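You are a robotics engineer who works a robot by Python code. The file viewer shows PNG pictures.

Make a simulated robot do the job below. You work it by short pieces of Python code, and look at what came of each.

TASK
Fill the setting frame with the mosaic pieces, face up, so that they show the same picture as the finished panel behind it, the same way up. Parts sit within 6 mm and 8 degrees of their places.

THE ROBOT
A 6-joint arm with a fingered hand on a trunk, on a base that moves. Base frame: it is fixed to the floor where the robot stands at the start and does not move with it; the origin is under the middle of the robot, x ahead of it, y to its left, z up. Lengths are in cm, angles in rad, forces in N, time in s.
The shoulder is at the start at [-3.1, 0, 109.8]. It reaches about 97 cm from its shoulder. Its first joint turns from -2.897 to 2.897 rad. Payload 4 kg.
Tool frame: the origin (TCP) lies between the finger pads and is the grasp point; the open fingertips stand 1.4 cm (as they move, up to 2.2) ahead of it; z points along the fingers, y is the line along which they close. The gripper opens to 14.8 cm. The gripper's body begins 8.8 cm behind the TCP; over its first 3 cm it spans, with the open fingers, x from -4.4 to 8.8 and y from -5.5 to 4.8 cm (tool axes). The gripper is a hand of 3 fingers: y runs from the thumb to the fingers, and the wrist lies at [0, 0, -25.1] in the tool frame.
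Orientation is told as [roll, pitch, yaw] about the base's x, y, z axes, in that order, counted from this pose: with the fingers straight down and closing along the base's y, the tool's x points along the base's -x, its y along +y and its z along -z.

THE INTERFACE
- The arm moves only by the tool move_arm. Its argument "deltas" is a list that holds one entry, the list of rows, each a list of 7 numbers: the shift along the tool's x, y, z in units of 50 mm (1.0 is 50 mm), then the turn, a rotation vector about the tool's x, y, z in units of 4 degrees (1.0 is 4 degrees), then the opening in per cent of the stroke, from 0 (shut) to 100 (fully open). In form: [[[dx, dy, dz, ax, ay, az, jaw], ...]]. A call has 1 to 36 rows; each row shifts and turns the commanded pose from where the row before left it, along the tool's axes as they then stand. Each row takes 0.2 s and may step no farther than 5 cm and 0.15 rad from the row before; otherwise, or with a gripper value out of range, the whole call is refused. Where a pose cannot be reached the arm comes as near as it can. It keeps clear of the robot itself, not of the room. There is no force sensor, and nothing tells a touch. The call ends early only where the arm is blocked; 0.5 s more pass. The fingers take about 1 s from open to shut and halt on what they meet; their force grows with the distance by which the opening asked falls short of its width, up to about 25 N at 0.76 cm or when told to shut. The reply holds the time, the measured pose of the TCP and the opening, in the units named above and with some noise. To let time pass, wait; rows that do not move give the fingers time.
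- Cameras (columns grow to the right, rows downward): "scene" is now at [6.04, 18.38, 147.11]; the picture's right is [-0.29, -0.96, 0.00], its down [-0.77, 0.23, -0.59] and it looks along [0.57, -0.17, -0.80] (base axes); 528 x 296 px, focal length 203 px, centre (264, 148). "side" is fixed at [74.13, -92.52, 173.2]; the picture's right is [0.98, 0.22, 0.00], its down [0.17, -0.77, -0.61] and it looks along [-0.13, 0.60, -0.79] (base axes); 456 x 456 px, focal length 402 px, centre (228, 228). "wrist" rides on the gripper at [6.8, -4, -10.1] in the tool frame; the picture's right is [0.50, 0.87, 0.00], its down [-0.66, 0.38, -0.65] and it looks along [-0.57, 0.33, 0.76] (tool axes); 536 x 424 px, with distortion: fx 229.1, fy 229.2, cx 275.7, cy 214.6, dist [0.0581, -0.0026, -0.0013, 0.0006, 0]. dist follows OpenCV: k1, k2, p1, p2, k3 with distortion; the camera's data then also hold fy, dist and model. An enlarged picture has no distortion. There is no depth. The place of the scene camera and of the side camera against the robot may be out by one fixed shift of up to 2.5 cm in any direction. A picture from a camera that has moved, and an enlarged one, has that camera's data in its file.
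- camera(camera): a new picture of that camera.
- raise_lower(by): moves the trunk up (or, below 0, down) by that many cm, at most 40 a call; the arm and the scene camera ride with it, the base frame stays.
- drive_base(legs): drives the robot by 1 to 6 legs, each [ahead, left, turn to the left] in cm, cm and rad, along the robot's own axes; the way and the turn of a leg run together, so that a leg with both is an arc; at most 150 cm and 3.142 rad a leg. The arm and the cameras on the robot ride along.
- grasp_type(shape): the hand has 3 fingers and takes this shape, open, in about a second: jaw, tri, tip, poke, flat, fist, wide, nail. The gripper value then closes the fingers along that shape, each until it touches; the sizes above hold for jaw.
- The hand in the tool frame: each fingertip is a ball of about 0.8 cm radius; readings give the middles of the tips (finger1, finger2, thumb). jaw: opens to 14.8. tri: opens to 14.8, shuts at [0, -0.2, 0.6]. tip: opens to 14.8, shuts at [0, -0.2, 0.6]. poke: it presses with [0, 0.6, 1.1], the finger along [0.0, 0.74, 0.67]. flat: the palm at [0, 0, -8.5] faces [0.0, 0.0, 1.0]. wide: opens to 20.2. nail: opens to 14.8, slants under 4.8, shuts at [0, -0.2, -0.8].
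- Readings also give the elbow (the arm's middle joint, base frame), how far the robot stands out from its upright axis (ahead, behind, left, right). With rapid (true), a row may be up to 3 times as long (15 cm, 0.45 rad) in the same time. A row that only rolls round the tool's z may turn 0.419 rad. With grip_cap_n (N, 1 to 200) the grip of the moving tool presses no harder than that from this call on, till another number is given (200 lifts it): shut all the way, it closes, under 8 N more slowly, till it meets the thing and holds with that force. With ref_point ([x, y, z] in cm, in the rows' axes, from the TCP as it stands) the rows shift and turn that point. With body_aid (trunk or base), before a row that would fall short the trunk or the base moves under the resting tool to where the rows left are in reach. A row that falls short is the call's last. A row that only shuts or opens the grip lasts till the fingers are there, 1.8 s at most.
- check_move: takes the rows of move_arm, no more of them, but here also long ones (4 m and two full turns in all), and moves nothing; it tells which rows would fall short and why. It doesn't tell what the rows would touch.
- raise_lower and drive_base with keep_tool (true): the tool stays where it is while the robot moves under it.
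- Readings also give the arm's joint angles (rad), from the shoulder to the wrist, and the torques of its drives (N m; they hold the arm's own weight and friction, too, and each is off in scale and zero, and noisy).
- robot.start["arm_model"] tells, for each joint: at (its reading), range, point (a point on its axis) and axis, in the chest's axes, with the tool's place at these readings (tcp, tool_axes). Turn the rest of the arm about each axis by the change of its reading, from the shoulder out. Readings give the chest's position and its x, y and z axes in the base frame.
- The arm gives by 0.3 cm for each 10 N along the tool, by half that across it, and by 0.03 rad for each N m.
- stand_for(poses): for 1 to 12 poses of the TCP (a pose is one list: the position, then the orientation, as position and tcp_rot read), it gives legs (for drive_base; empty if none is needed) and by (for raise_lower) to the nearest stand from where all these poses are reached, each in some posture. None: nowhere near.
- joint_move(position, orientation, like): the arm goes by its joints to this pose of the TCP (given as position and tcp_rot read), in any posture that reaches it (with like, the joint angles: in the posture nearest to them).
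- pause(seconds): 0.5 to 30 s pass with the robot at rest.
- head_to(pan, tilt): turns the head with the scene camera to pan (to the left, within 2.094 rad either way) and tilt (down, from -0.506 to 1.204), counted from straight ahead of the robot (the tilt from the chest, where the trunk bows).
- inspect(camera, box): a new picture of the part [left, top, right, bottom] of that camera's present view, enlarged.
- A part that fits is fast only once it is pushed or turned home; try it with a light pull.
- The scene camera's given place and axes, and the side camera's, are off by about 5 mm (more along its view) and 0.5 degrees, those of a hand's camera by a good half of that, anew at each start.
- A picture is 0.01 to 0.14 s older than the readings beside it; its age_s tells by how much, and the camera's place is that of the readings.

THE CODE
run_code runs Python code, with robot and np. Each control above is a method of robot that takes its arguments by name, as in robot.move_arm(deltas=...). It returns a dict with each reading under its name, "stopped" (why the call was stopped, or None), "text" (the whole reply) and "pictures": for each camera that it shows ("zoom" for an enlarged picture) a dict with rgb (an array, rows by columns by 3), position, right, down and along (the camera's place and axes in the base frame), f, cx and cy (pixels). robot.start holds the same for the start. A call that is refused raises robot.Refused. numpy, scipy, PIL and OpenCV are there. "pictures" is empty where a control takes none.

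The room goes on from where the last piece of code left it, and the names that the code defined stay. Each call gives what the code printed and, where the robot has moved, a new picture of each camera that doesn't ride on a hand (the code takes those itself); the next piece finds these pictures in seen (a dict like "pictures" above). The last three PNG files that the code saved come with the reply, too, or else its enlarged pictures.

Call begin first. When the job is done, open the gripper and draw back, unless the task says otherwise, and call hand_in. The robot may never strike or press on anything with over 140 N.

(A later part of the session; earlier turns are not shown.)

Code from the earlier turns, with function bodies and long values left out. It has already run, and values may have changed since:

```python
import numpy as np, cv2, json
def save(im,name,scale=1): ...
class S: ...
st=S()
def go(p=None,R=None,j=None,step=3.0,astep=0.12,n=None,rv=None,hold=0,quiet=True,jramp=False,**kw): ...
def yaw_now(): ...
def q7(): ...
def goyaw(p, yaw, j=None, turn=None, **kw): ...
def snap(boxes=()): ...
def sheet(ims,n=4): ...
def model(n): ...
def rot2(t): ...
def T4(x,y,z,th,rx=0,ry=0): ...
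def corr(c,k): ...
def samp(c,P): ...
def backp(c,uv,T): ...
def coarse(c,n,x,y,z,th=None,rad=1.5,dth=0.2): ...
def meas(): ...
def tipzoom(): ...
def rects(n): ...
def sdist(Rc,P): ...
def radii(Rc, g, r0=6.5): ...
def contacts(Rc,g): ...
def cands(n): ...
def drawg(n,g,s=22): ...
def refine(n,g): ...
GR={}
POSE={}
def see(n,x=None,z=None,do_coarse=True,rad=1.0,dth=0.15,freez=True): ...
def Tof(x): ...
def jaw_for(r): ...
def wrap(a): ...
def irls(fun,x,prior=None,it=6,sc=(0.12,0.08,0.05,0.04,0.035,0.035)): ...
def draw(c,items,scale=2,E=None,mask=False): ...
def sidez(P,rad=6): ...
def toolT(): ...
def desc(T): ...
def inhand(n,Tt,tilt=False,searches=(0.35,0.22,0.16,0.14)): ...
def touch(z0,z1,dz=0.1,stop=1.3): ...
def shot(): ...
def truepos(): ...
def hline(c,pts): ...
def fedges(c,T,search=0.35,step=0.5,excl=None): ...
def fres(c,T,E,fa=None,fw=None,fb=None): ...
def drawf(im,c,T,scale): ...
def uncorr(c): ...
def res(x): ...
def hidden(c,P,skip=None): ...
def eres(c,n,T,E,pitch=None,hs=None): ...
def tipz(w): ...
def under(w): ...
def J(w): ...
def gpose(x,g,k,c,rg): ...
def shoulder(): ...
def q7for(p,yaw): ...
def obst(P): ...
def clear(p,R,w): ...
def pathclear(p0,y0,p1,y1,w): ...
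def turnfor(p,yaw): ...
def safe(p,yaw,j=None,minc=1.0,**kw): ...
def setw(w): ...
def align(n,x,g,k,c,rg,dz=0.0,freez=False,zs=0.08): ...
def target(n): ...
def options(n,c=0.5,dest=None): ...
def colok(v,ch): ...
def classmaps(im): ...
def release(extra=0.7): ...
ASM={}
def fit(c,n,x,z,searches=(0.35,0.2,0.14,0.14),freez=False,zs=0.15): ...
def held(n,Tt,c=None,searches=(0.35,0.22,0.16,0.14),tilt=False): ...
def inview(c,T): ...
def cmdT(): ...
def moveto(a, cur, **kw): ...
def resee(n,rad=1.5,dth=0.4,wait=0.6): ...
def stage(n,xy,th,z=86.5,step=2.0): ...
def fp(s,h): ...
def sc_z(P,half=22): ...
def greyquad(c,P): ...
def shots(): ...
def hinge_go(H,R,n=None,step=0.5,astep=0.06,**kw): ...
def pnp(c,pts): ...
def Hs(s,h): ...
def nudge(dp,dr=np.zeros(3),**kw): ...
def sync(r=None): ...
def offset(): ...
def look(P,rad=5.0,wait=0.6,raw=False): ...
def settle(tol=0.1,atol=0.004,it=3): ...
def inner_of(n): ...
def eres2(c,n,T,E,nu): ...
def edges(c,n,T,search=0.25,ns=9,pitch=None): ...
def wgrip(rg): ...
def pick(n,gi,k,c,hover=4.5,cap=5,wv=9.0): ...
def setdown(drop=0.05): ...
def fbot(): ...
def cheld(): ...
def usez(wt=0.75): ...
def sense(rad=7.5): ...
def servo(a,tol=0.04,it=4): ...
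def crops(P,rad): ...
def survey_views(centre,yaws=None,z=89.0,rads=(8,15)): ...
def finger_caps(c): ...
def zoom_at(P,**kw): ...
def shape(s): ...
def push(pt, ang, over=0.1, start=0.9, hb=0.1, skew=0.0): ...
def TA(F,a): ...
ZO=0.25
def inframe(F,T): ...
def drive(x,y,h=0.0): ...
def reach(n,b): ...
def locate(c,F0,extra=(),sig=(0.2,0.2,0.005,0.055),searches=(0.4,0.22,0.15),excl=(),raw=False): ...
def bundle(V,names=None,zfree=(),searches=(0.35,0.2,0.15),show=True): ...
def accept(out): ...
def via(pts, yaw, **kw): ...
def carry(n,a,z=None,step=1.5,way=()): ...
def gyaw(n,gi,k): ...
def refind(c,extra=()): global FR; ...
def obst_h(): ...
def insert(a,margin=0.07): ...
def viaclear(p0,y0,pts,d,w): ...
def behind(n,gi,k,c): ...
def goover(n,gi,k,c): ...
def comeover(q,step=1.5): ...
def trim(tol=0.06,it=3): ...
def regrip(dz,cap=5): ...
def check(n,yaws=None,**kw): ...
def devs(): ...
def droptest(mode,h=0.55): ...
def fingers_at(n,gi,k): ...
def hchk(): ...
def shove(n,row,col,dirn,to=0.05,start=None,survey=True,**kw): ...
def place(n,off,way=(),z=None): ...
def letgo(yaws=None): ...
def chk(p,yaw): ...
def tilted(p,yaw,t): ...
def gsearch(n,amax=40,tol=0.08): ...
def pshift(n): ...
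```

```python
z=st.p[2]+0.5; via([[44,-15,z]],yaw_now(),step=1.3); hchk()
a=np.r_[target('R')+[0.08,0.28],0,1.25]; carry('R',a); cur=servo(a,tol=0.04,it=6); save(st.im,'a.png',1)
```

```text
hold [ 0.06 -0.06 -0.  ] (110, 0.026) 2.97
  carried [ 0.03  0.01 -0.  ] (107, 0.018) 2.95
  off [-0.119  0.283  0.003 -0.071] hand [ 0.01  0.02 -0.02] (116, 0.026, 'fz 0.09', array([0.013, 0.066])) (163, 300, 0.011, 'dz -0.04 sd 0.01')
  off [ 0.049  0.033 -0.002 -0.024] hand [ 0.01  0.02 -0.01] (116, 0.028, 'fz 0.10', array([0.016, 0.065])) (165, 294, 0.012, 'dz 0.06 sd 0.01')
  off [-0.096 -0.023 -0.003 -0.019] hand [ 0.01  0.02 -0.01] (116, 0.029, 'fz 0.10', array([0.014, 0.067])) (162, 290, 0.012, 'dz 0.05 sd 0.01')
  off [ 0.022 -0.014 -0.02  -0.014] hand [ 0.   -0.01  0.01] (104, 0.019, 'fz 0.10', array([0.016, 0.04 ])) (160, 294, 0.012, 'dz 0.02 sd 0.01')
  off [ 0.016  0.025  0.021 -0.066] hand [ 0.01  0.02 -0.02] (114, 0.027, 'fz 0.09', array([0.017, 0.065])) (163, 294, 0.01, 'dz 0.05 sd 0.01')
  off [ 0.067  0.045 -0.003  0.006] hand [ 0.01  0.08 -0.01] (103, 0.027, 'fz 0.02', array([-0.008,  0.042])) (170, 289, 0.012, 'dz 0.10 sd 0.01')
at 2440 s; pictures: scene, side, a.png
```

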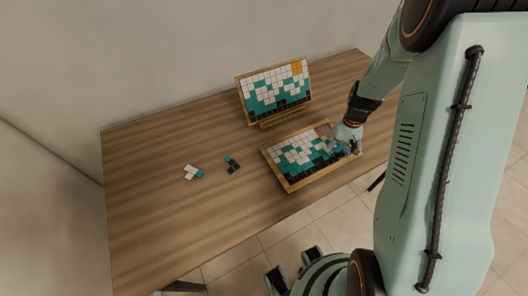

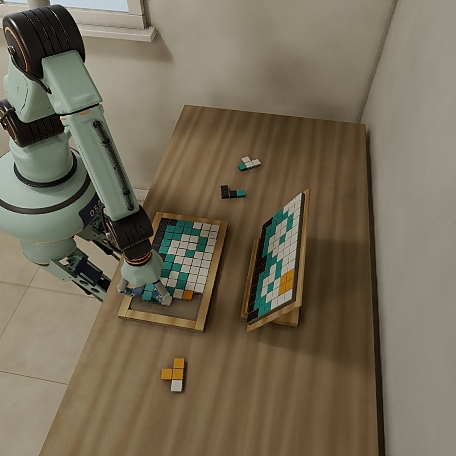

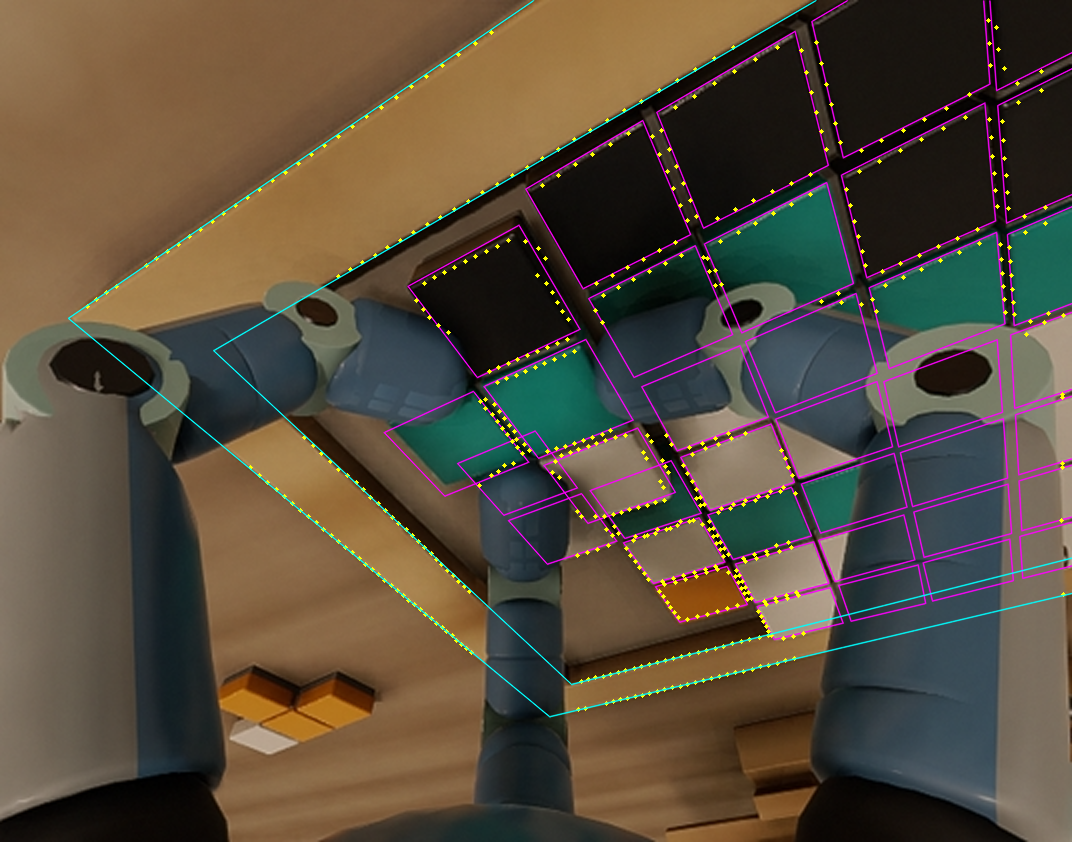

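```python
c=look((cmdT()@st.Tt)[:3,3],rad=5); Tz,Twz=held('R',st.Tlast,c,tilt=True,searches=(0.35,0.25,0.18,0.14,0.14)); print(st.info,Tz[:3,3].round(2),st.Tt[:3,3].round(2),desc(Twz),st.r['fingertips'],st.r['width'])
im=draw(c,[('R',Twz)],2.2,c['E']); save(np.clip((np.asarray(im)/255.)**0.7*255,0,255).astype(np.uint8),'a.png',1)
```

```text
(108, 0.013) [ 0.09  0.07 -0.62] [ 0.16 -0.01 -0.75] [ 44.891 -49.536  85.141   0.038   0.003   0.096] [[2.02, 1.29, -0.83], [-1.89, 1.07, -0.91], [0.03, -2.25, -0.88]] 2.94
at 2440 s; pictures: scene, side, a.png
```

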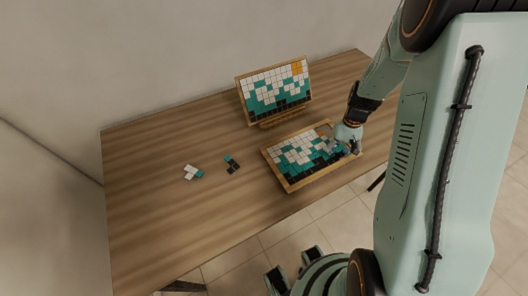

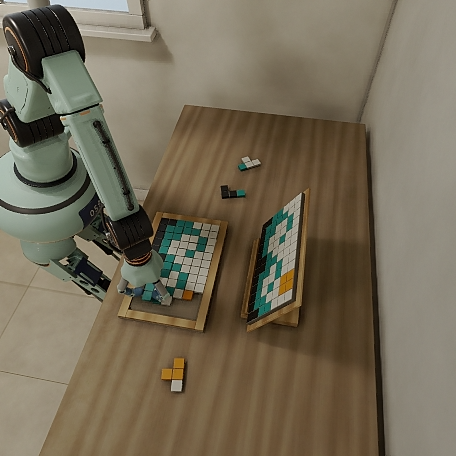

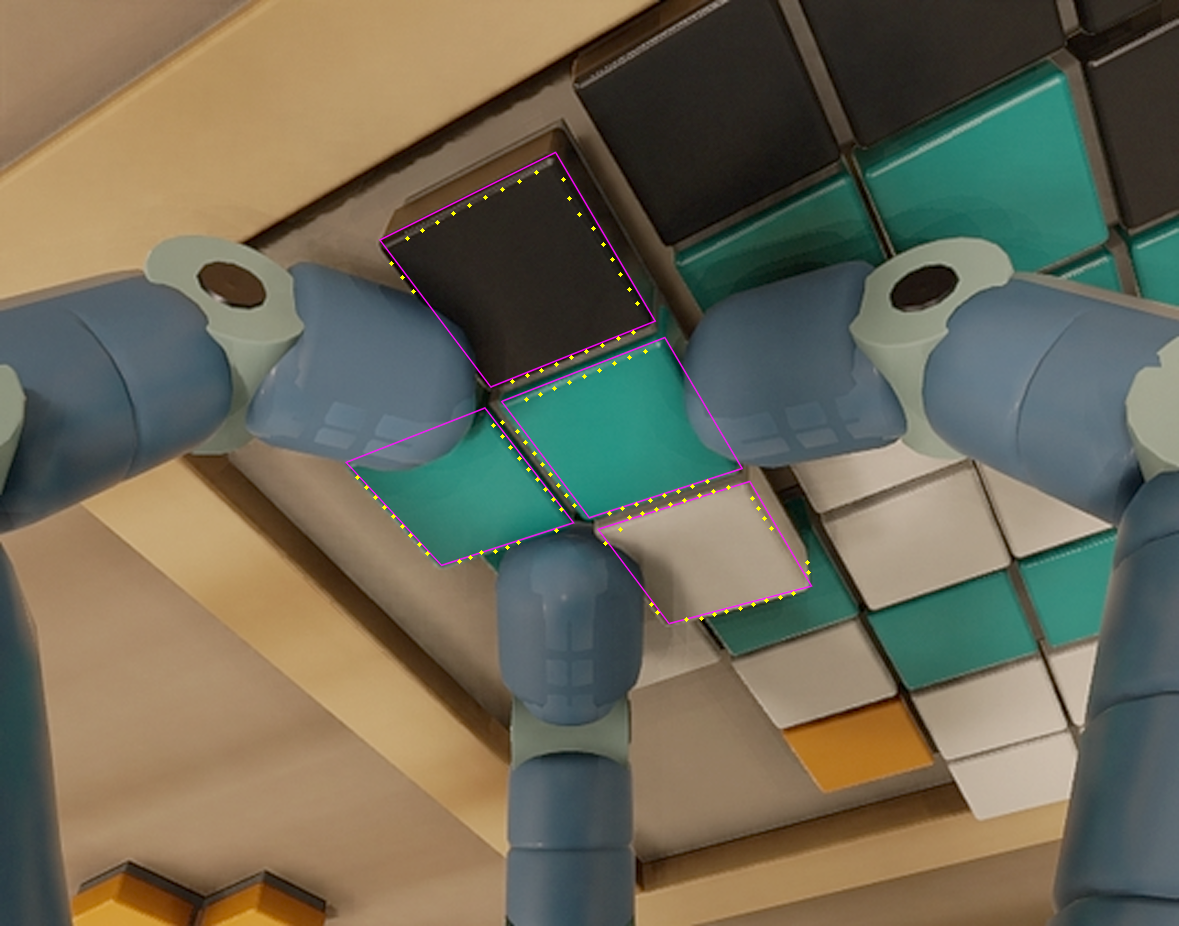

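```python
st.Tt=Tz; go(st.p+[0,0,0.7],step=0.3); safe([46,-63,st.p[2]],yaw_now(),step=1.0)
Tz,Twz=held('R',st.Tt,tilt=True,searches=(0.35,0.25,0.18,0.14,0.14)); print(st.info,desc(Twz)); st.Tt=Tz
setdown(0.08); go(j=J(9)); resee('R'); options('R',0.2)
```

```text
(111, 0.008) [ 45.966 -62.966  85.766   0.029   0.034   0.113]
at [45.51, -62.91, 83.11] [-0.004, -0.004, -0.993] err [-0.49  0.09 -0.24] [-0.006  0.001 -0.004] w 2.97
R 1.0 [ 45.97 -63.06   0.03] 144 0.009
R 0 0 pick q7 0.7 clr 14.6/16.9 reach 55.2 cam 31 | place q7 0.9 clr 15.5 looks -147
R 0 1 pick q7 -1.4 clr 18.1/17.8 reach 55.2 cam 151 | place q7 -1.2 clr 16.1 looks -27
R 0 2 pick q7 2.8 clr 18.1/17.8 reach 55.2 cam -88 | place q7 3.0 clr 16.1 looks 92
at 2451 s; pictures: scene, side, 3293_zoom.png, 3300_zoom.png
```

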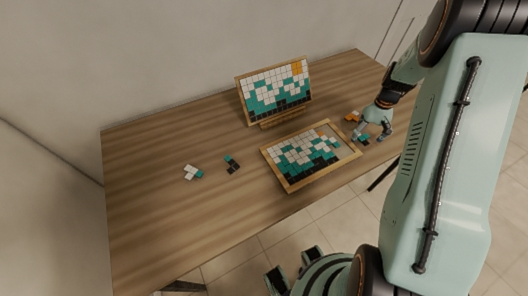

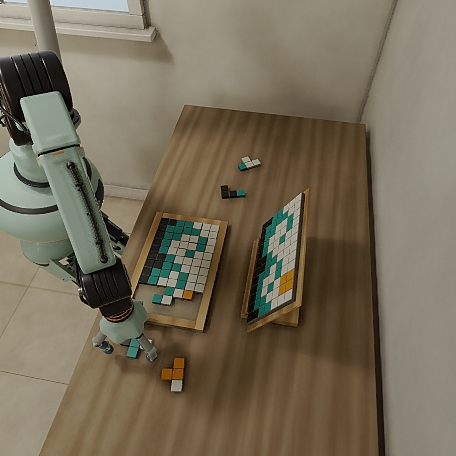

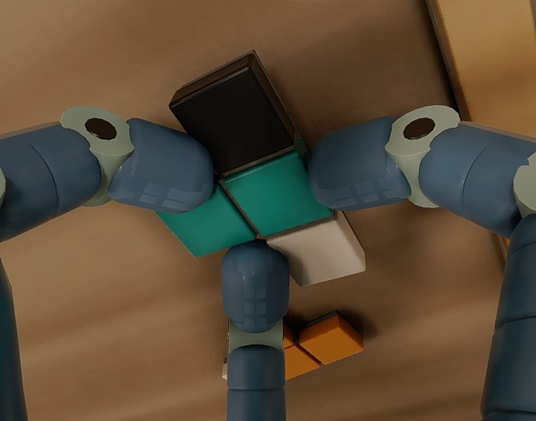

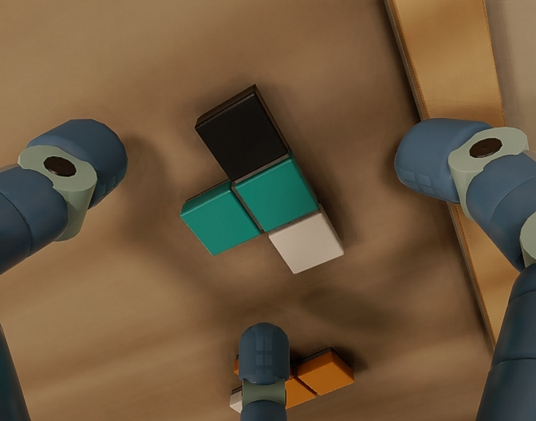

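```python
def tiltnow():
    c=look((cmdT()@st.Tt)[:3,3],rad=5.5); Tz,Twz=held(st.n,st.Tt,c,tilt=True,searches=(0.3,0.2,0.16,0.14)); print('  tilt',desc(Twz)[4:],Tz[:3,3].round(2),st.info,st.r['width']); return Tz
for n in 'KLR': GR[n]=[(GR[n][0][0],2.35)]
ims=pick('R',0,1,0.15); usez(); print(cheld()); tiltnow()
go(st.p+[0,0,1.2],step=0.5); go(st.p+[0,3,0],step=1); go(st.p+[0,-3,0],step=1); robot.pause(seconds=3); Tz=tiltnow()
```

```text
R hover [ 45.82 -62.81   0.03  82.93] 0.99 144 0.009
  z 82.95 open [-0.01  0.02 -0.91] shut [0.01 0.01] 3.05 lifted [0.07 0.05] 3.0 (120, 0.009) free fit z -0.9 tilt [0.01  0.022] c 0.13 [2.44 2.24 2.17]
0.1403583633824973
  tilt [0.01  0.021] [ 0.03  0.03 -0.89] (120, 0.009) 3.0
  tilt [0.007 0.016] [ 0.05  0.03 -0.9 ] (121, 0.01) 3.0
at 2472 s; pictures: scene, side, 3326_zoom.png, 3328_zoom.png, 3334_zoom.png
```

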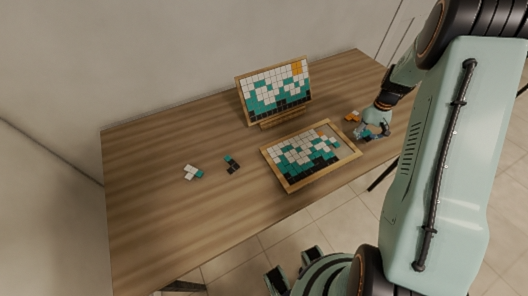

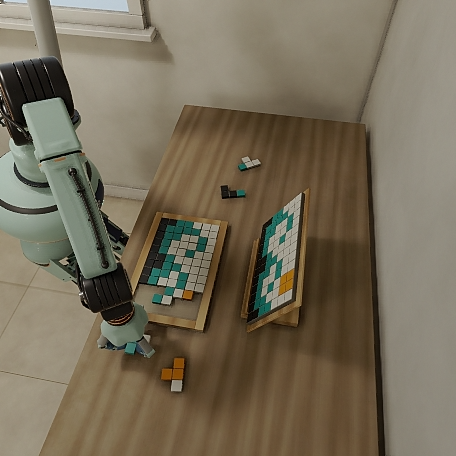

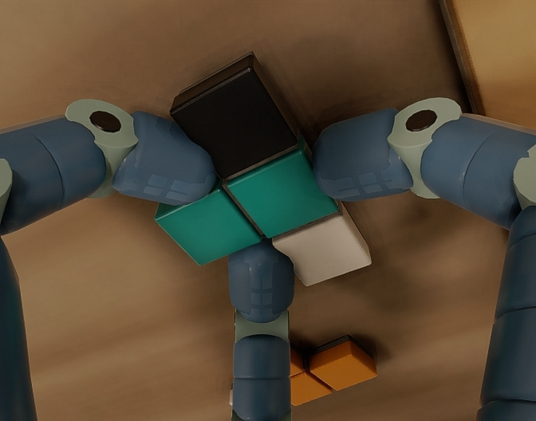

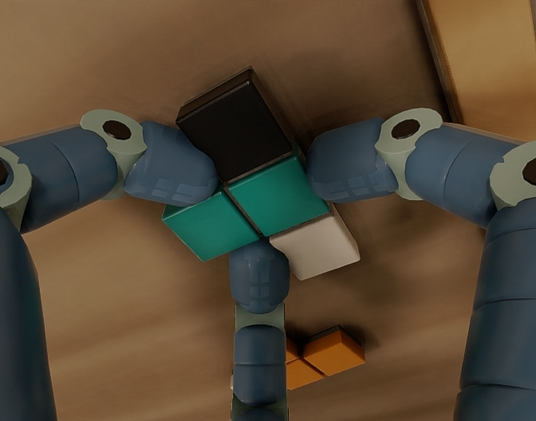

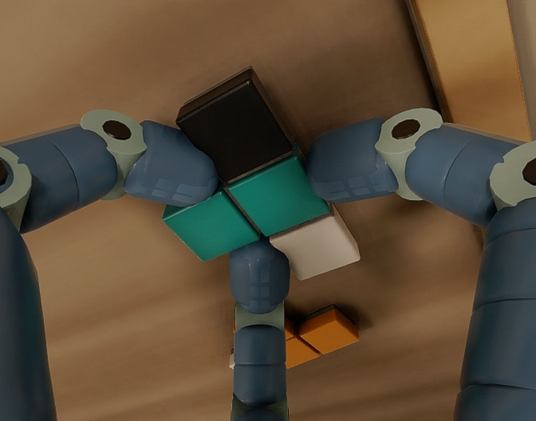

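```python
go(st.p-[0,0,1.2],step=0.5); print(pshift('R').T.round(2).tolist()); droptest(('open',0.7),h=0.9)
ims=pick('R',0,1,0.2); usez(); print(cheld()); 
go(st.p+[0,0,1.2],step=0.5); go(st.p+[0,3,0],step=1); go(st.p+[0,-3,0],step=1); robot.pause(seconds=3); Tz=tiltnow(); go(st.p-[0,0,1.2],step=0.5); droptest(('open',0.7),h=0.85)
```

```text
[[-0.52, 0.86], [0.86, 0.52]]
('open', 0.7) shift [-0.09  0.19] turn -0.04 (129, 0.011) freez [-0.05  0.17  0.86]
R hover [ 46.09 -62.79   0.07  83.01] 0.99 144 0.008
  z 82.77 open [ 0.06  0.04 -0.82] shut [0.05 0.01] 3.05 lifted [ 0.07 -0.03] 2.97 (116, 0.009) free fit z -0.81 tilt [0.019 0.023] c 0.24 [2.36 2.15 2.27]
0.24714876412829545
  tilt [0.03 0.01] [ 0.09 -0.04 -0.82] (116, 0.009) 2.99
('open', 0.7) shift [-0.04  0.12] turn -0.041 (126, 0.009) freez [-0.03  0.12  0.85]
at 2503 s; pictures: scene, side, 3372_zoom.png, 3376_zoom.png, 3379_zoom.png
```

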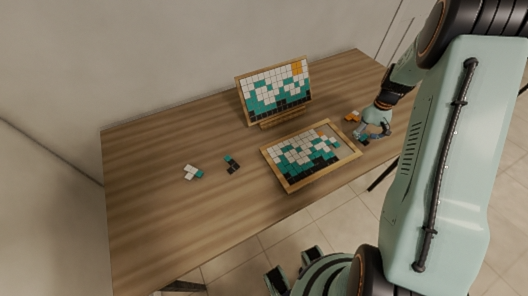

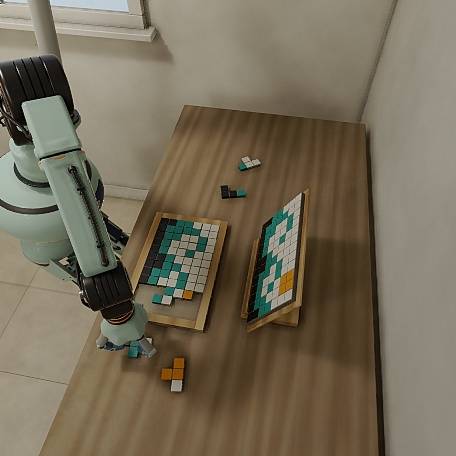

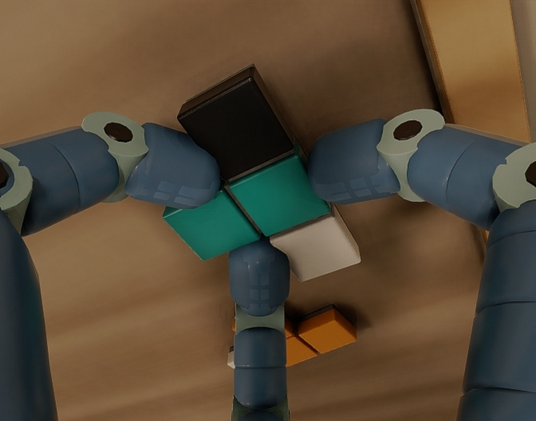

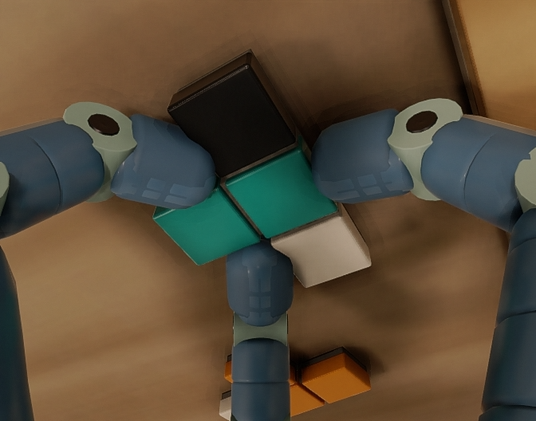

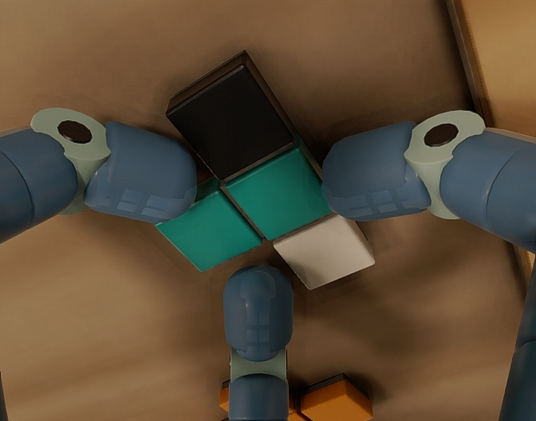

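```python
ims=pick('R',0,1,0.2); usez(); print(cheld()); tiltnow()
if 0.17<cheld()<0.29:
    a=np.r_[target('R')+[0.05,0.27],-0.005,1.22]; carry('R',a); cur=servo(a,tol=0.045,it=5); save(st.im,'a.png',1)
```

```text
R hover [ 46.05 -62.86   0.1   82.93] 0.99 144 0.008
  z 82.89 open [-0.02 -0.02 -0.84] shut [0.04 0.02] 3.1 lifted [0.07 0.01] 3.01 (115, 0.008) free fit z -0.79 tilt [0.019 0.024] c 0.22 [2.43 2.11 2.25]
0.25724105001117514
  tilt [0.019 0.031] [ 0.04 -0.01 -0.79] (115, 0.009) 2.99
  carried [0.03 0.03 0.  ] (117, 0.014) 3.03
  off [-0.078  0.084  0.023 -0.018] hand [-0.   -0.01 -0.  ] (117, 0.017, 'fz -0.03', array([0.006, 0.029])) (163, 290, 0.012, 'dz 0.04 sd 0.01')
  off [-0.036 -0.022 -0.016 -0.054] hand [-0.05 -0.04  0.01] (108, 0.02, 'fz 0.03', array([0.026, 0.066])) (159, 291, 0.014, 'dz 0.09 sd 0.01')
  off [ 0.022 -0.034  0.008  0.077] hand [-0.05 -0.03  0.  ] (111, 0.024, 'fz -0.00', array([0.021, 0.069])) (164, 311, 0.014, 'dz 0.11 sd 0.01')
at 2528 s; pictures: scene, side, a.png
```

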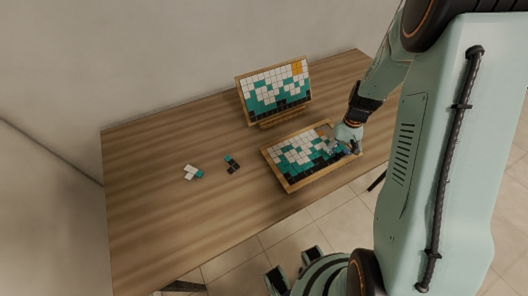

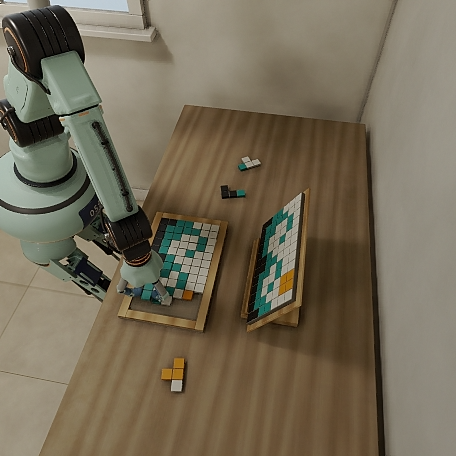

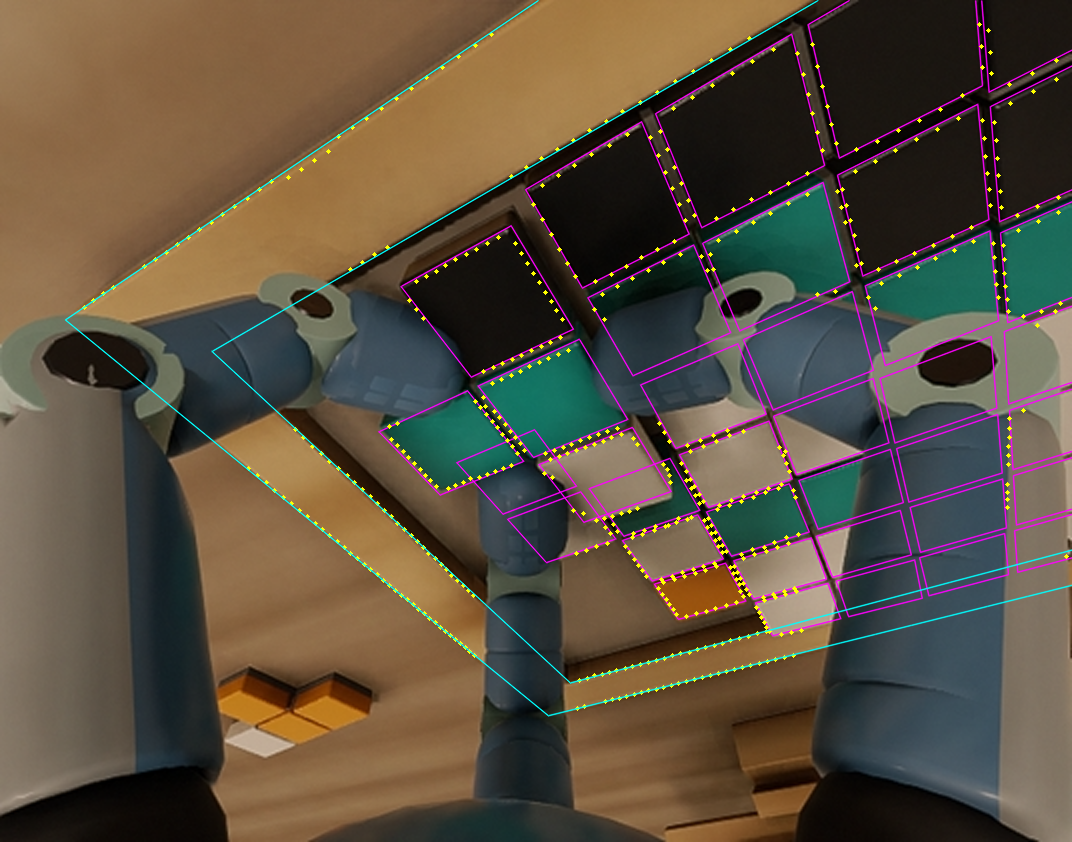

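```python
sense1=sense
def sense2(rad=6.5):
    n=st.n; c=look((cmdT()@st.Tt)[:3,3],rad=rad)
    Tz,Twz=held(n,st.Tt,c,searches=(0.22,0.18,0.14),tilt=True); Tz,Twz=held(n,Tz,c,searches=(0.14,0.14,0.12),tilt=True); Eh=c['E']; info=st.info
    st.dT=np.r_[Tz[:3,3]-st.Tt[:3,3]]; st.Tz=Tz; st.F=locate(c,st.F,[(n,Twz)]); st.Tw=Twz; st.info=info+(desc(Twz)[4:],)
    st.im=drawf(draw(c,[(n,Twz)]+[(m,TA(st.F,a)) for m,a in ASM.items() if inview(c,TA(st.F,a))],2,np.vstack([Eh[:,:2],c['EA']])),c,Tof(st.F),2)
    M=np.linalg.inv(Tof(st.F))@Twz; b=M@[0,0,-1,1]
    return np.r_[b[:2],np.arctan2(M[1,0],M[0,0]),b[2]+1-ZO]
st.Tt=st.Tz.copy()
for i in range(3): print((sense2()-a).round(3),st.info,st.dT.round(2)); st.Tt=st.Tz.copy()
save(st.im,'a.png',1)
```

```text
[0.015 0.069 0.018 0.099] (115, 0.011, array([0.014, 0.074])) [ 0.04  0.02 -0.02]
[ 0.027  0.    -0.011  0.127] (116, 0.01, array([0.046, 0.054])) [-0.03 -0.04 -0.03]
[0.019 0.024 0.002 0.098] (114, 0.011, array([0.034, 0.054])) [0.01 0.01 0.03]
at 2530 s; pictures: scene, side, a.png
```

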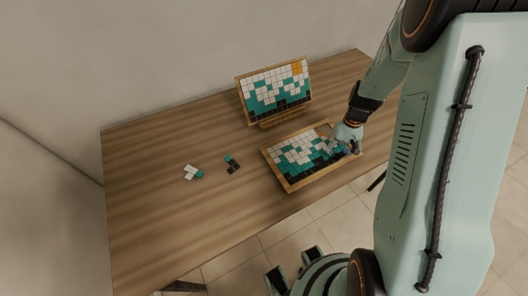

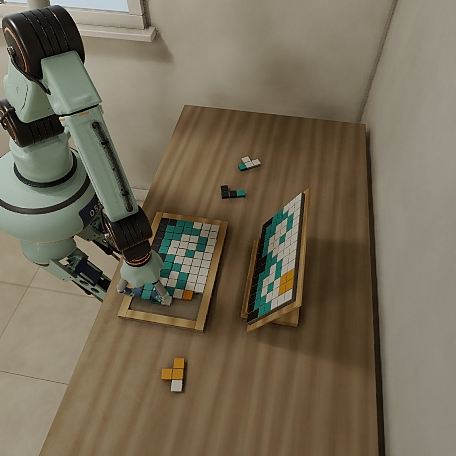

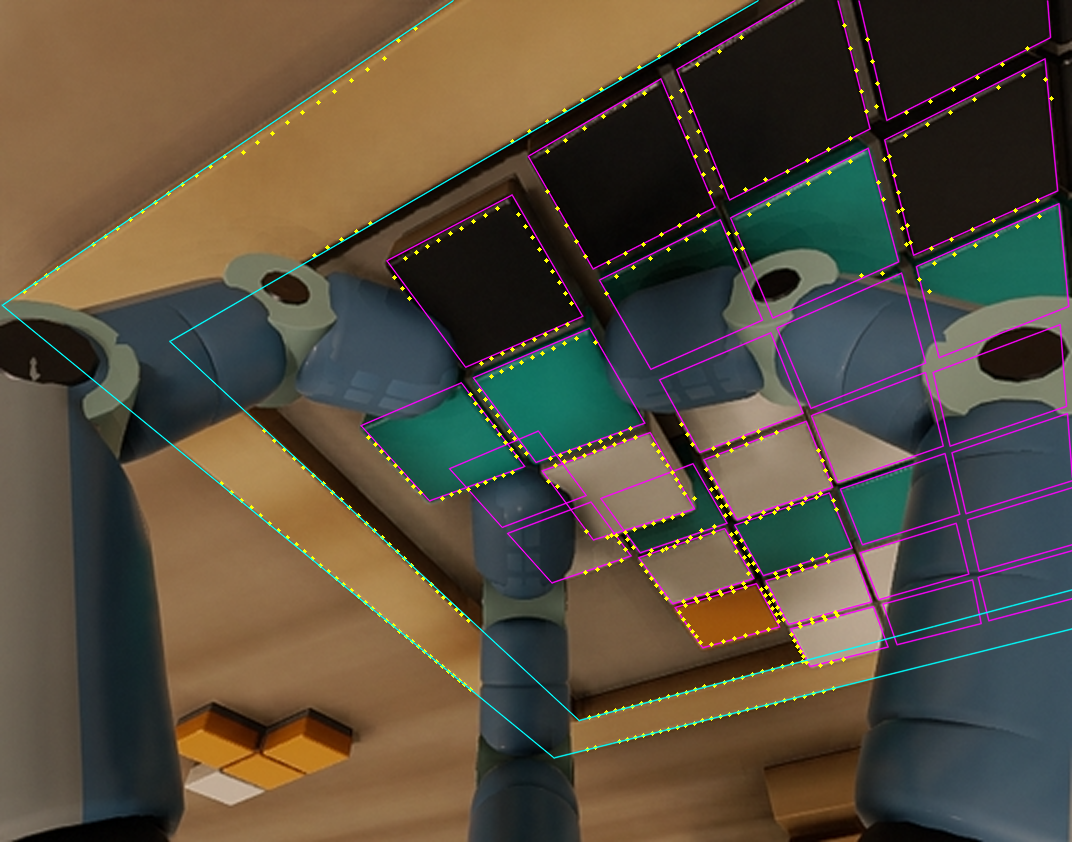

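```python
go(st.p-[0,0,0.25],step=0.13); cur=sense2(); print((cur-a).round(3),cur[3].round(2),st.info,st.dT.round(2))
go(st.p-[0,0,max(0.1,cur[3]-0.82)],step=0.13); cur=sense2(); print((cur-a).round(3),cur[3].round(2),st.info,st.dT.round(2),st.r['fingertips']); st.cur=cur
c=look((cmdT()@st.Tt)[:3,3],rad=4.5); save(np.clip((c['rgb']/255.)**0.6*255,0,255).astype(np.uint8),'a.png',2.2)
```

```text
[ 0.085  0.116  0.009 -0.112] 1.11 (113, 0.011, array([0.027, 0.056])) [-0.    0.01  0.01]
[ 0.158  0.123  0.006 -0.506] 0.71 (113, 0.009, array([0.038, 0.05 ])) [-0.03 -0.01  0.04] [[2.1, 1.13, -0.84], [-1.87, 0.92, -0.9], [0.07, -2.25, -0.86]]
at 2534 s; pictures: scene, side, a.png
```

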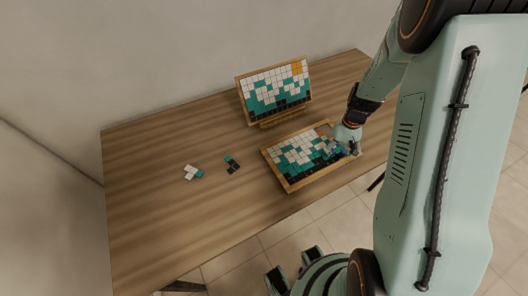

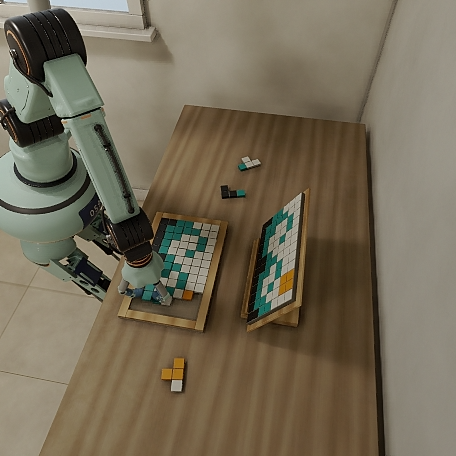

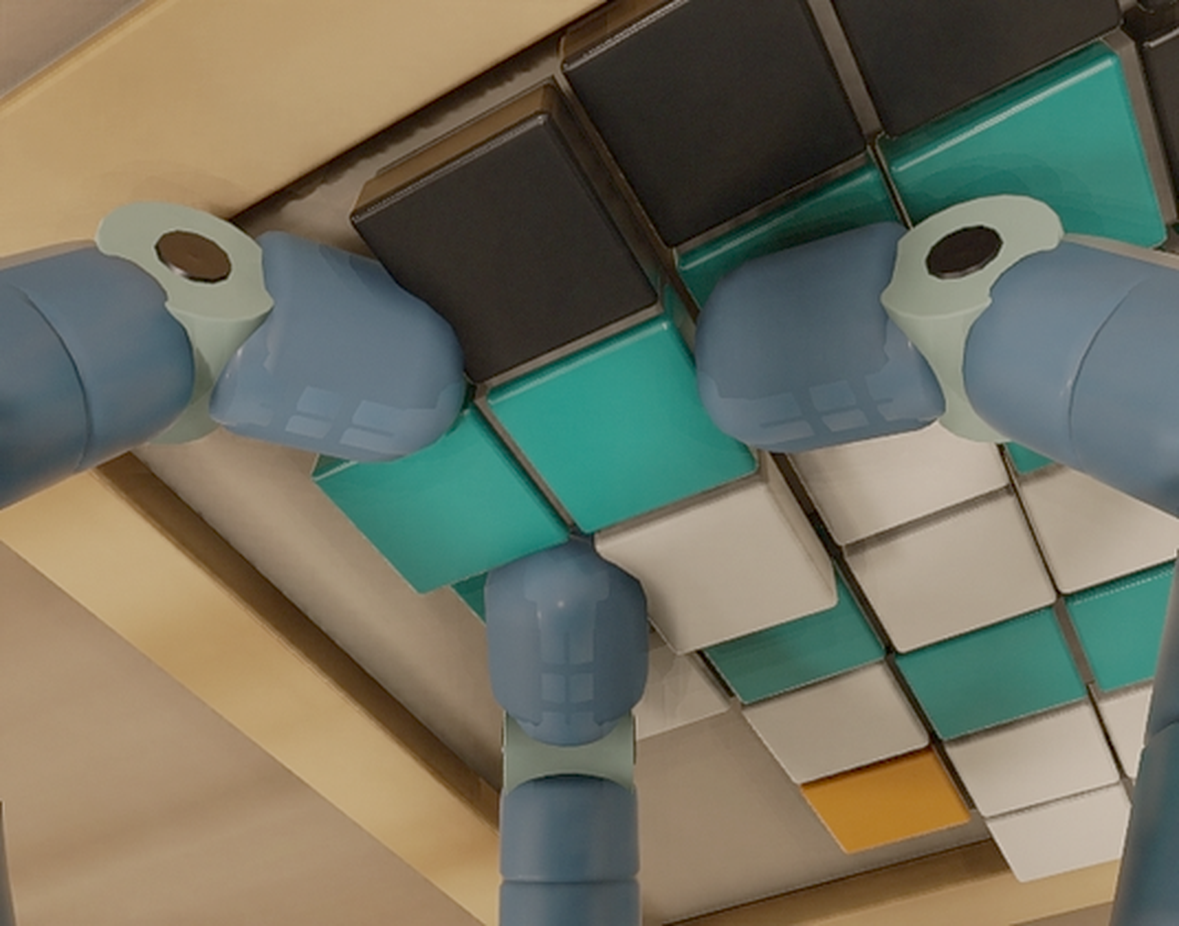

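```python
a2=np.r_[target('R')+[0.08,0.30],0.0,cur[3]+0.02]; moveto(a2,cur,step=0.1); cur=sense2(); print((cur-a2).round(3),st.info,st.dT.round(2)); st.cur=cur
out=letgo(); save(st.rim,'a.png',1.5)
```

```text
[-0.102 -0.076  0.004 -0.015] (113, 0.009, array([0.04 , 0.054])) [-0.01 -0.01  0.02]
  after opening: shift [0.11 0.01] -0.001 128 0.009 frame [ 0.01  0.01 -0.    0.01] tool y [0.86 0.51]
   B dev [0.1  0.04] 0.012 moved [-0.02  0.05] cell heights [0. 0. 0. 0. 0.] sd [0.01 0.02 0.  ] 276
   M dev [0.09 0.19] 0.015 moved [-0.03  0.06] cell heights [0. 0. 0. 0.] sd [0.01 0.01 0.  ] 243
   R dev [0.09 0.2 ] 0.013 moved [ 0.11 -0.03] cell heights [-0.06 -0.01 -0.04 -0.06] sd [0.01 0.01 0.01] 351
{'T': (-0.03, 0.01, 0.0), 'J': (0.03, 0.0, -0.01), 'F': (-0.08, 0.02, 0.01), 'E': (0.04, 0.14, 0.01), 'I': (0.13, 0.03, -0.01), 'G': (0.15, 0.08, 0.03), 'H': (0.09, 0.12, 0.0), 'B': (0.1, 0.04, 0.01), 'Q': (0.08, 0.08, 0.01), 'M': (0.09, 0.19, 0.01), 'D': (0.06, 0.14, 0.0), 'C': (0.03, 0.23, 0.02), 'O': (0.03, 0.23, 0.0), 'N': (0.05, 0.2, -0.01), 'S': (0.03, 0.28, 0.01), 'P': (0.13, 0.31, 0.01), 'R': (0.09, 0.2, 0.01)}
at 2547 s; pictures: scene, side, a.png
```

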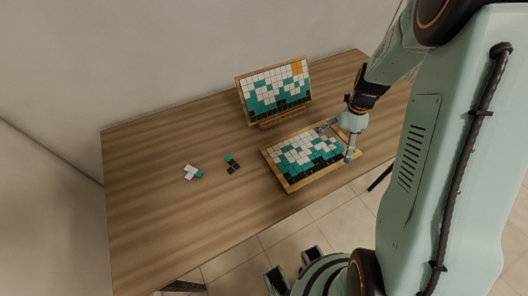

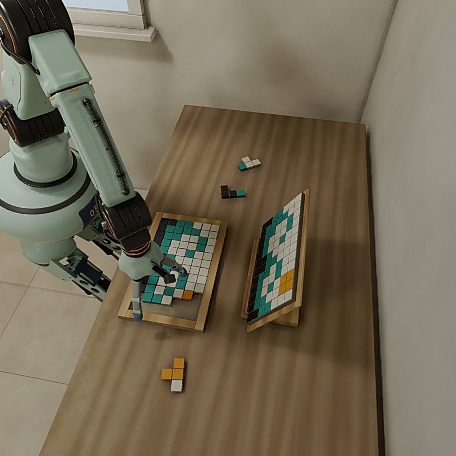

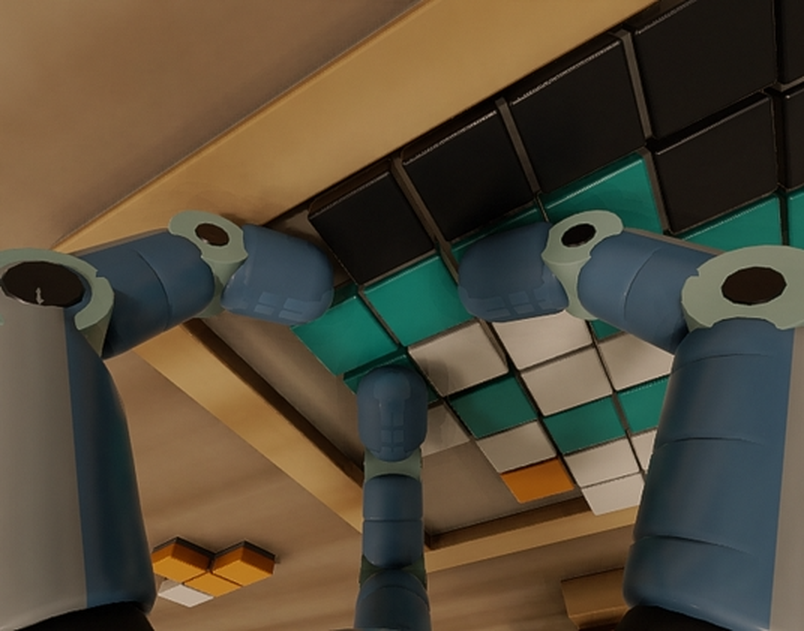

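```python
shove('P',3,10.05,'-x',-0.02,start=0.7,hb=0.08); options('K',0.2); print(POSE['K'])
```

```text
push: thumb 0.0 -> [-0.07, 0.0, 0.58] dq [ 0.1 -0.   0.5] (227, 644, 0.014, 'dz 0.05 sd 0.01')
   T dev [-0.01 -0.19] -0.006 moved [ 0.03 -0.2 ] cell heights [-0. -0. -0. -0.] sd [0.02 0.03 0.  ] 69
   J dev [-0.01  0.1 ] -0.009 moved [-0.03  0.1 ] cell heights [0. 0. 0. 0. 0.] sd [0.02 0.02 0.  ] 110
   E dev [0.01 0.24] 0.006 moved [-0.03  0.1 ] cell heights [0. 0. 0. 0.] sd [0.01 0.01 0.  ] 185
   I dev [0.09 0.11] -0.006 moved [-0.05  0.08] cell heights [0. 0. 0. 0.] sd [0.02 0.02 0.  ] 135
   G dev [0.13 0.18] 0.024 moved [-0.02  0.1 ] cell heights [0. 0. 0. 0.] sd [0.01 0.01 0.  ] 183
   Q dev [0.01 0.12] 0.001 moved [-0.08  0.04] cell heights [0. 0. 0. 0.] sd [0.01 0.01 0.  ] 213
   P dev [-0.09  0.33] -0.005 moved [-0.11  0.01] cell heights [-0.01 -0.   -0.01 -0.04 -0.02] sd [0.01 0.01 0.01] 473
   R dev [0.01 0.26] -0.004 moved [-0.08  0.06] cell heights [-0. -0. -0. -0.] sd [0.01 0.01 0.  ] 374
{'T': (-0.03, 0.01, 0.0), 'J': (-0.01, 0.1, -0.01), 'F': (-0.11, 0.01, 0.02), 'E': (0.01, 0.24, 0.01), 'I': (0.09, 0.11, -0.01), 'G': (0.13, 0.18, 0.02), 'H': (0.08, 0.15, 0.0), 'B': (0.11, 0.08, 0.02), 'Q': (0.01, 0.12, 0.0), 'M': (0.09, 0.19, 0.02), 'D': (0.04, 0.16, 0.0), 'C': (0.01, 0.25, 0.02), 'O': (0.02, 0.25, 0.0), 'N': (0.03, 0.21, -0.01), 'S': (0.02, 0.31, 0.0), 'P': (-0.09, 0.33, -0.01), 'R': (0.01, 0.26, -0.0)}
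K 0 0 pick q7 2.2 clr 10.8/10.6 reach 66.0 cam -49 | place q7 2.6 clr 4.6 looks 122
K 0 1 pick q7 0.1 clr 9.5/10.6 reach 66.0 cam 70 | place q7 0.5 clr 4.6 looks -117
K 0 2 pick q7 -2.0 clr 10.8/10.6 reach 66.0 cam -169 | place q7 -1.6 clr 4.6 looks 2
[ 56.95       -67.5          0.18840735  83.05      ]
at 2572 s; pictures: scene, side, 3484_zoom.png, 3488_zoom.png, 3489_zoom.png
```

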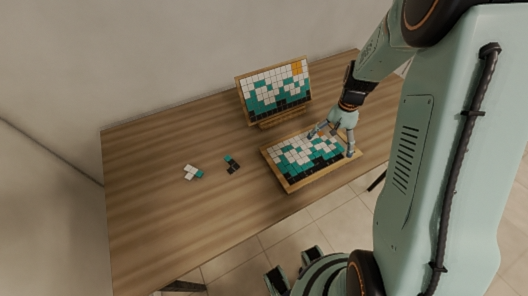

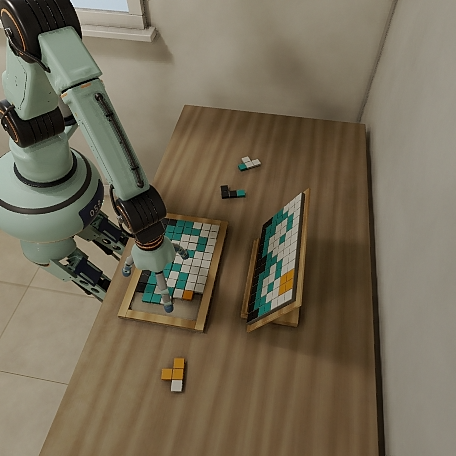

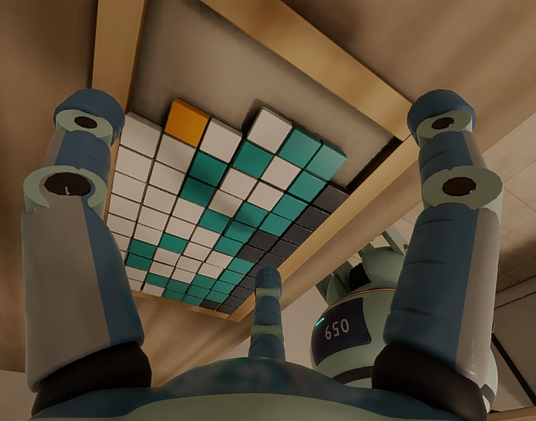

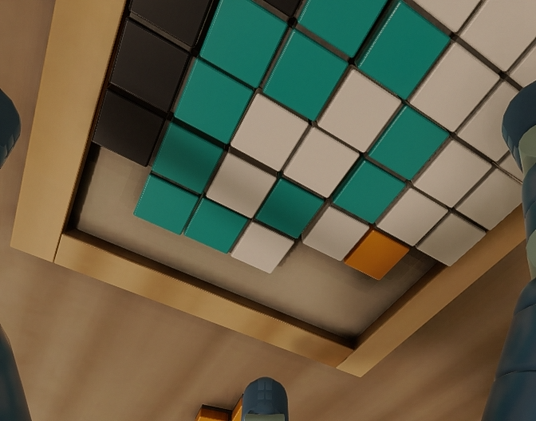

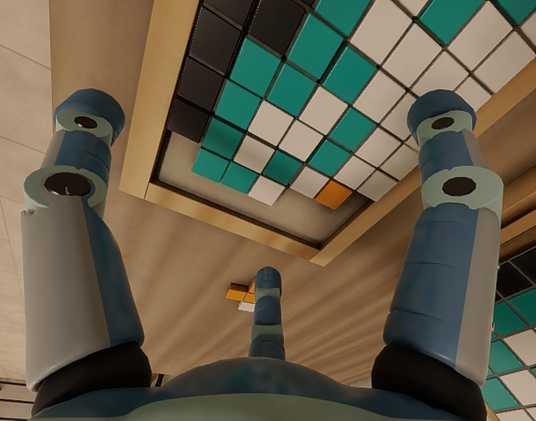

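```python
safe([52,-60,90],yaw_now(),J(9),step=3)
ims=pick('K',0,1,0.2); usez(); print(cheld()); tiltnow()
if 0.15<cheld()<0.29:
    a=np.r_[target('K')+[-0.02,0.17],0,1.25]; carry('K',a,way=[(54,-60)]); cur=servo(a,tol=0.045,it=4); st.Tt=st.Tz.copy(); print((sense2()-a).round(3),st.info); save(st.im,'a.png',1)
```

```text
K hover [ 56.92 -67.24   0.19  82.97] 0.93 144 0.006
  z 83.14 open [ 0.06 -0.04 -0.88] shut [-0.    0.03] 3.1 lifted [0.01 0.03] 3.08 (107, 0.005) free fit z -0.91 tilt [-0.002 -0.02 ] c 0.21 [2.4  2.08 2.22]
0.18907822807971908
  tilt [ 0.    -0.013] [ 0.06  0.   -0.91] (106, 0.007) 3.02
  carried [ 0.02  0.01 -0.  ] (115, 0.008) 3.02
  off [ 0.015 -0.008  0.006 -0.035] hand [ 0.01 -0.01  0.  ] (116, 0.013, 'fz -0.06', array([ 0.008, -0.012])) (91, 138, 0.006, 'dz 0.04 sd 0.01')
[0.051 0.039 0.01  0.025] (118, 0.006, array([ 0.008, -0.011]))
at 2598 s; pictures: scene, side, a.png
```

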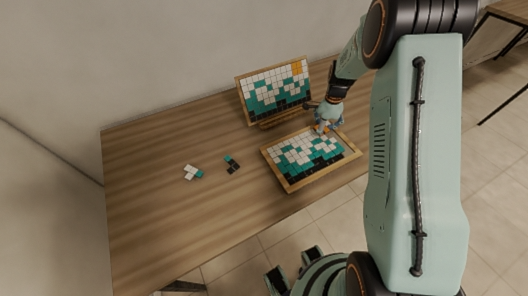

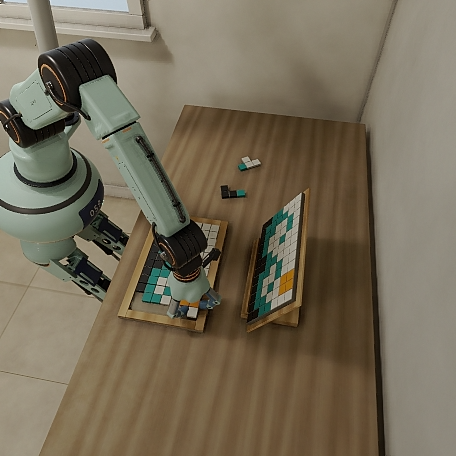

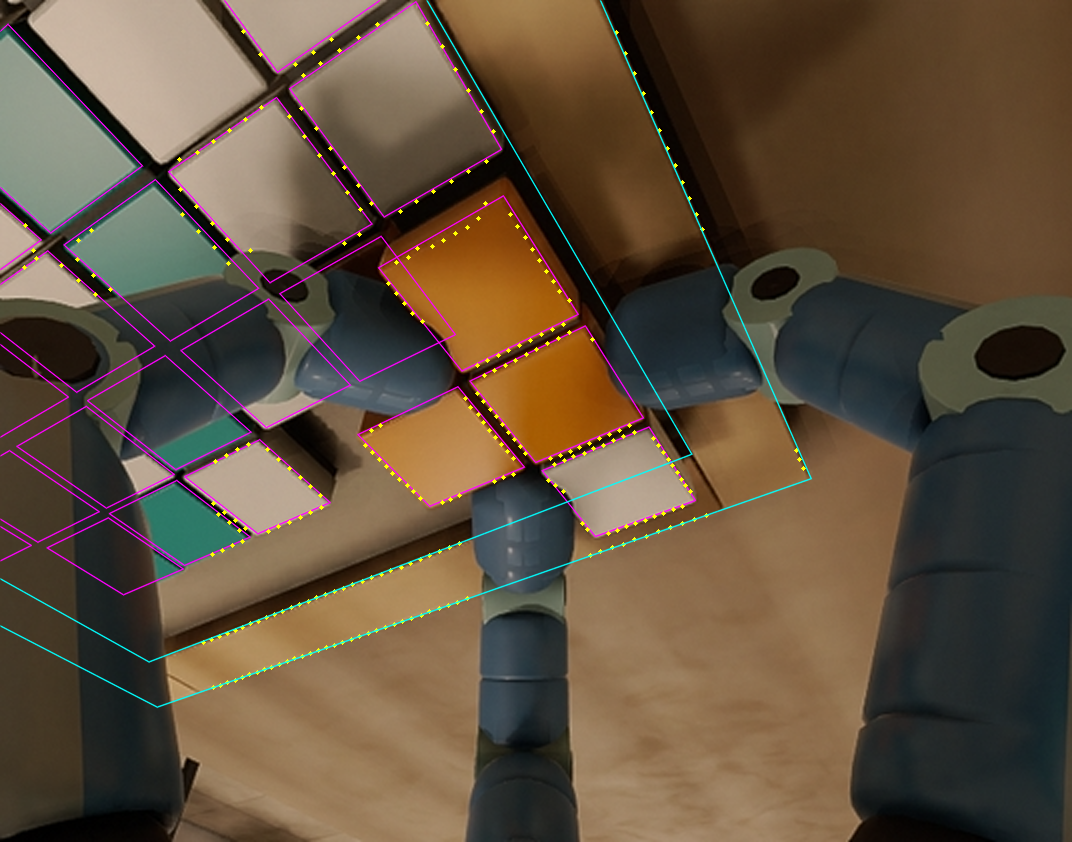

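```python
sense=sense2
a=np.r_[target('K')+[-0.04,0.21],-0.012,1.2]; cur=servo(a,tol=0.04,it=4)
a2=a.copy(); a2[3]=1.0-cheld()+0.03; print(a2[3]); moveto(a2,cur,step=0.13); st.cur=sense(); st.a2=a2; print((st.cur-a2).round(3),st.dT.round(2),st.info); trim(tol=0.045,it=4); save(st.im,'a.png',1)
```

```text
off [0.074 0.007 0.022 0.084] hand [ 0.01 -0.   -0.02] (118, 0.006, array([ 0.008, -0.011])) (88, 90, 0.006, 'dz 0.05 sd 0.02')
  off [-0.038 -0.031 -0.005 -0.014] hand [ 0.01 -0.   -0.02] (121, 0.006, array([ 0.008, -0.008])) (91, 93, 0.007, 'dz 0.07 sd 0.02')
0.9054179891350197
[ 0.031 -0.079 -0.004  0.052] [ 0.01 -0.   -0.02] (121, 0.006, array([ 0.011, -0.007]))
  trim [0.017 0.041 0.006 0.045] hand [ 0.   -0.   -0.03] (120, 0.007, array([ 0.02 , -0.006]))
at 2602 s; pictures: scene, side, a.png
```

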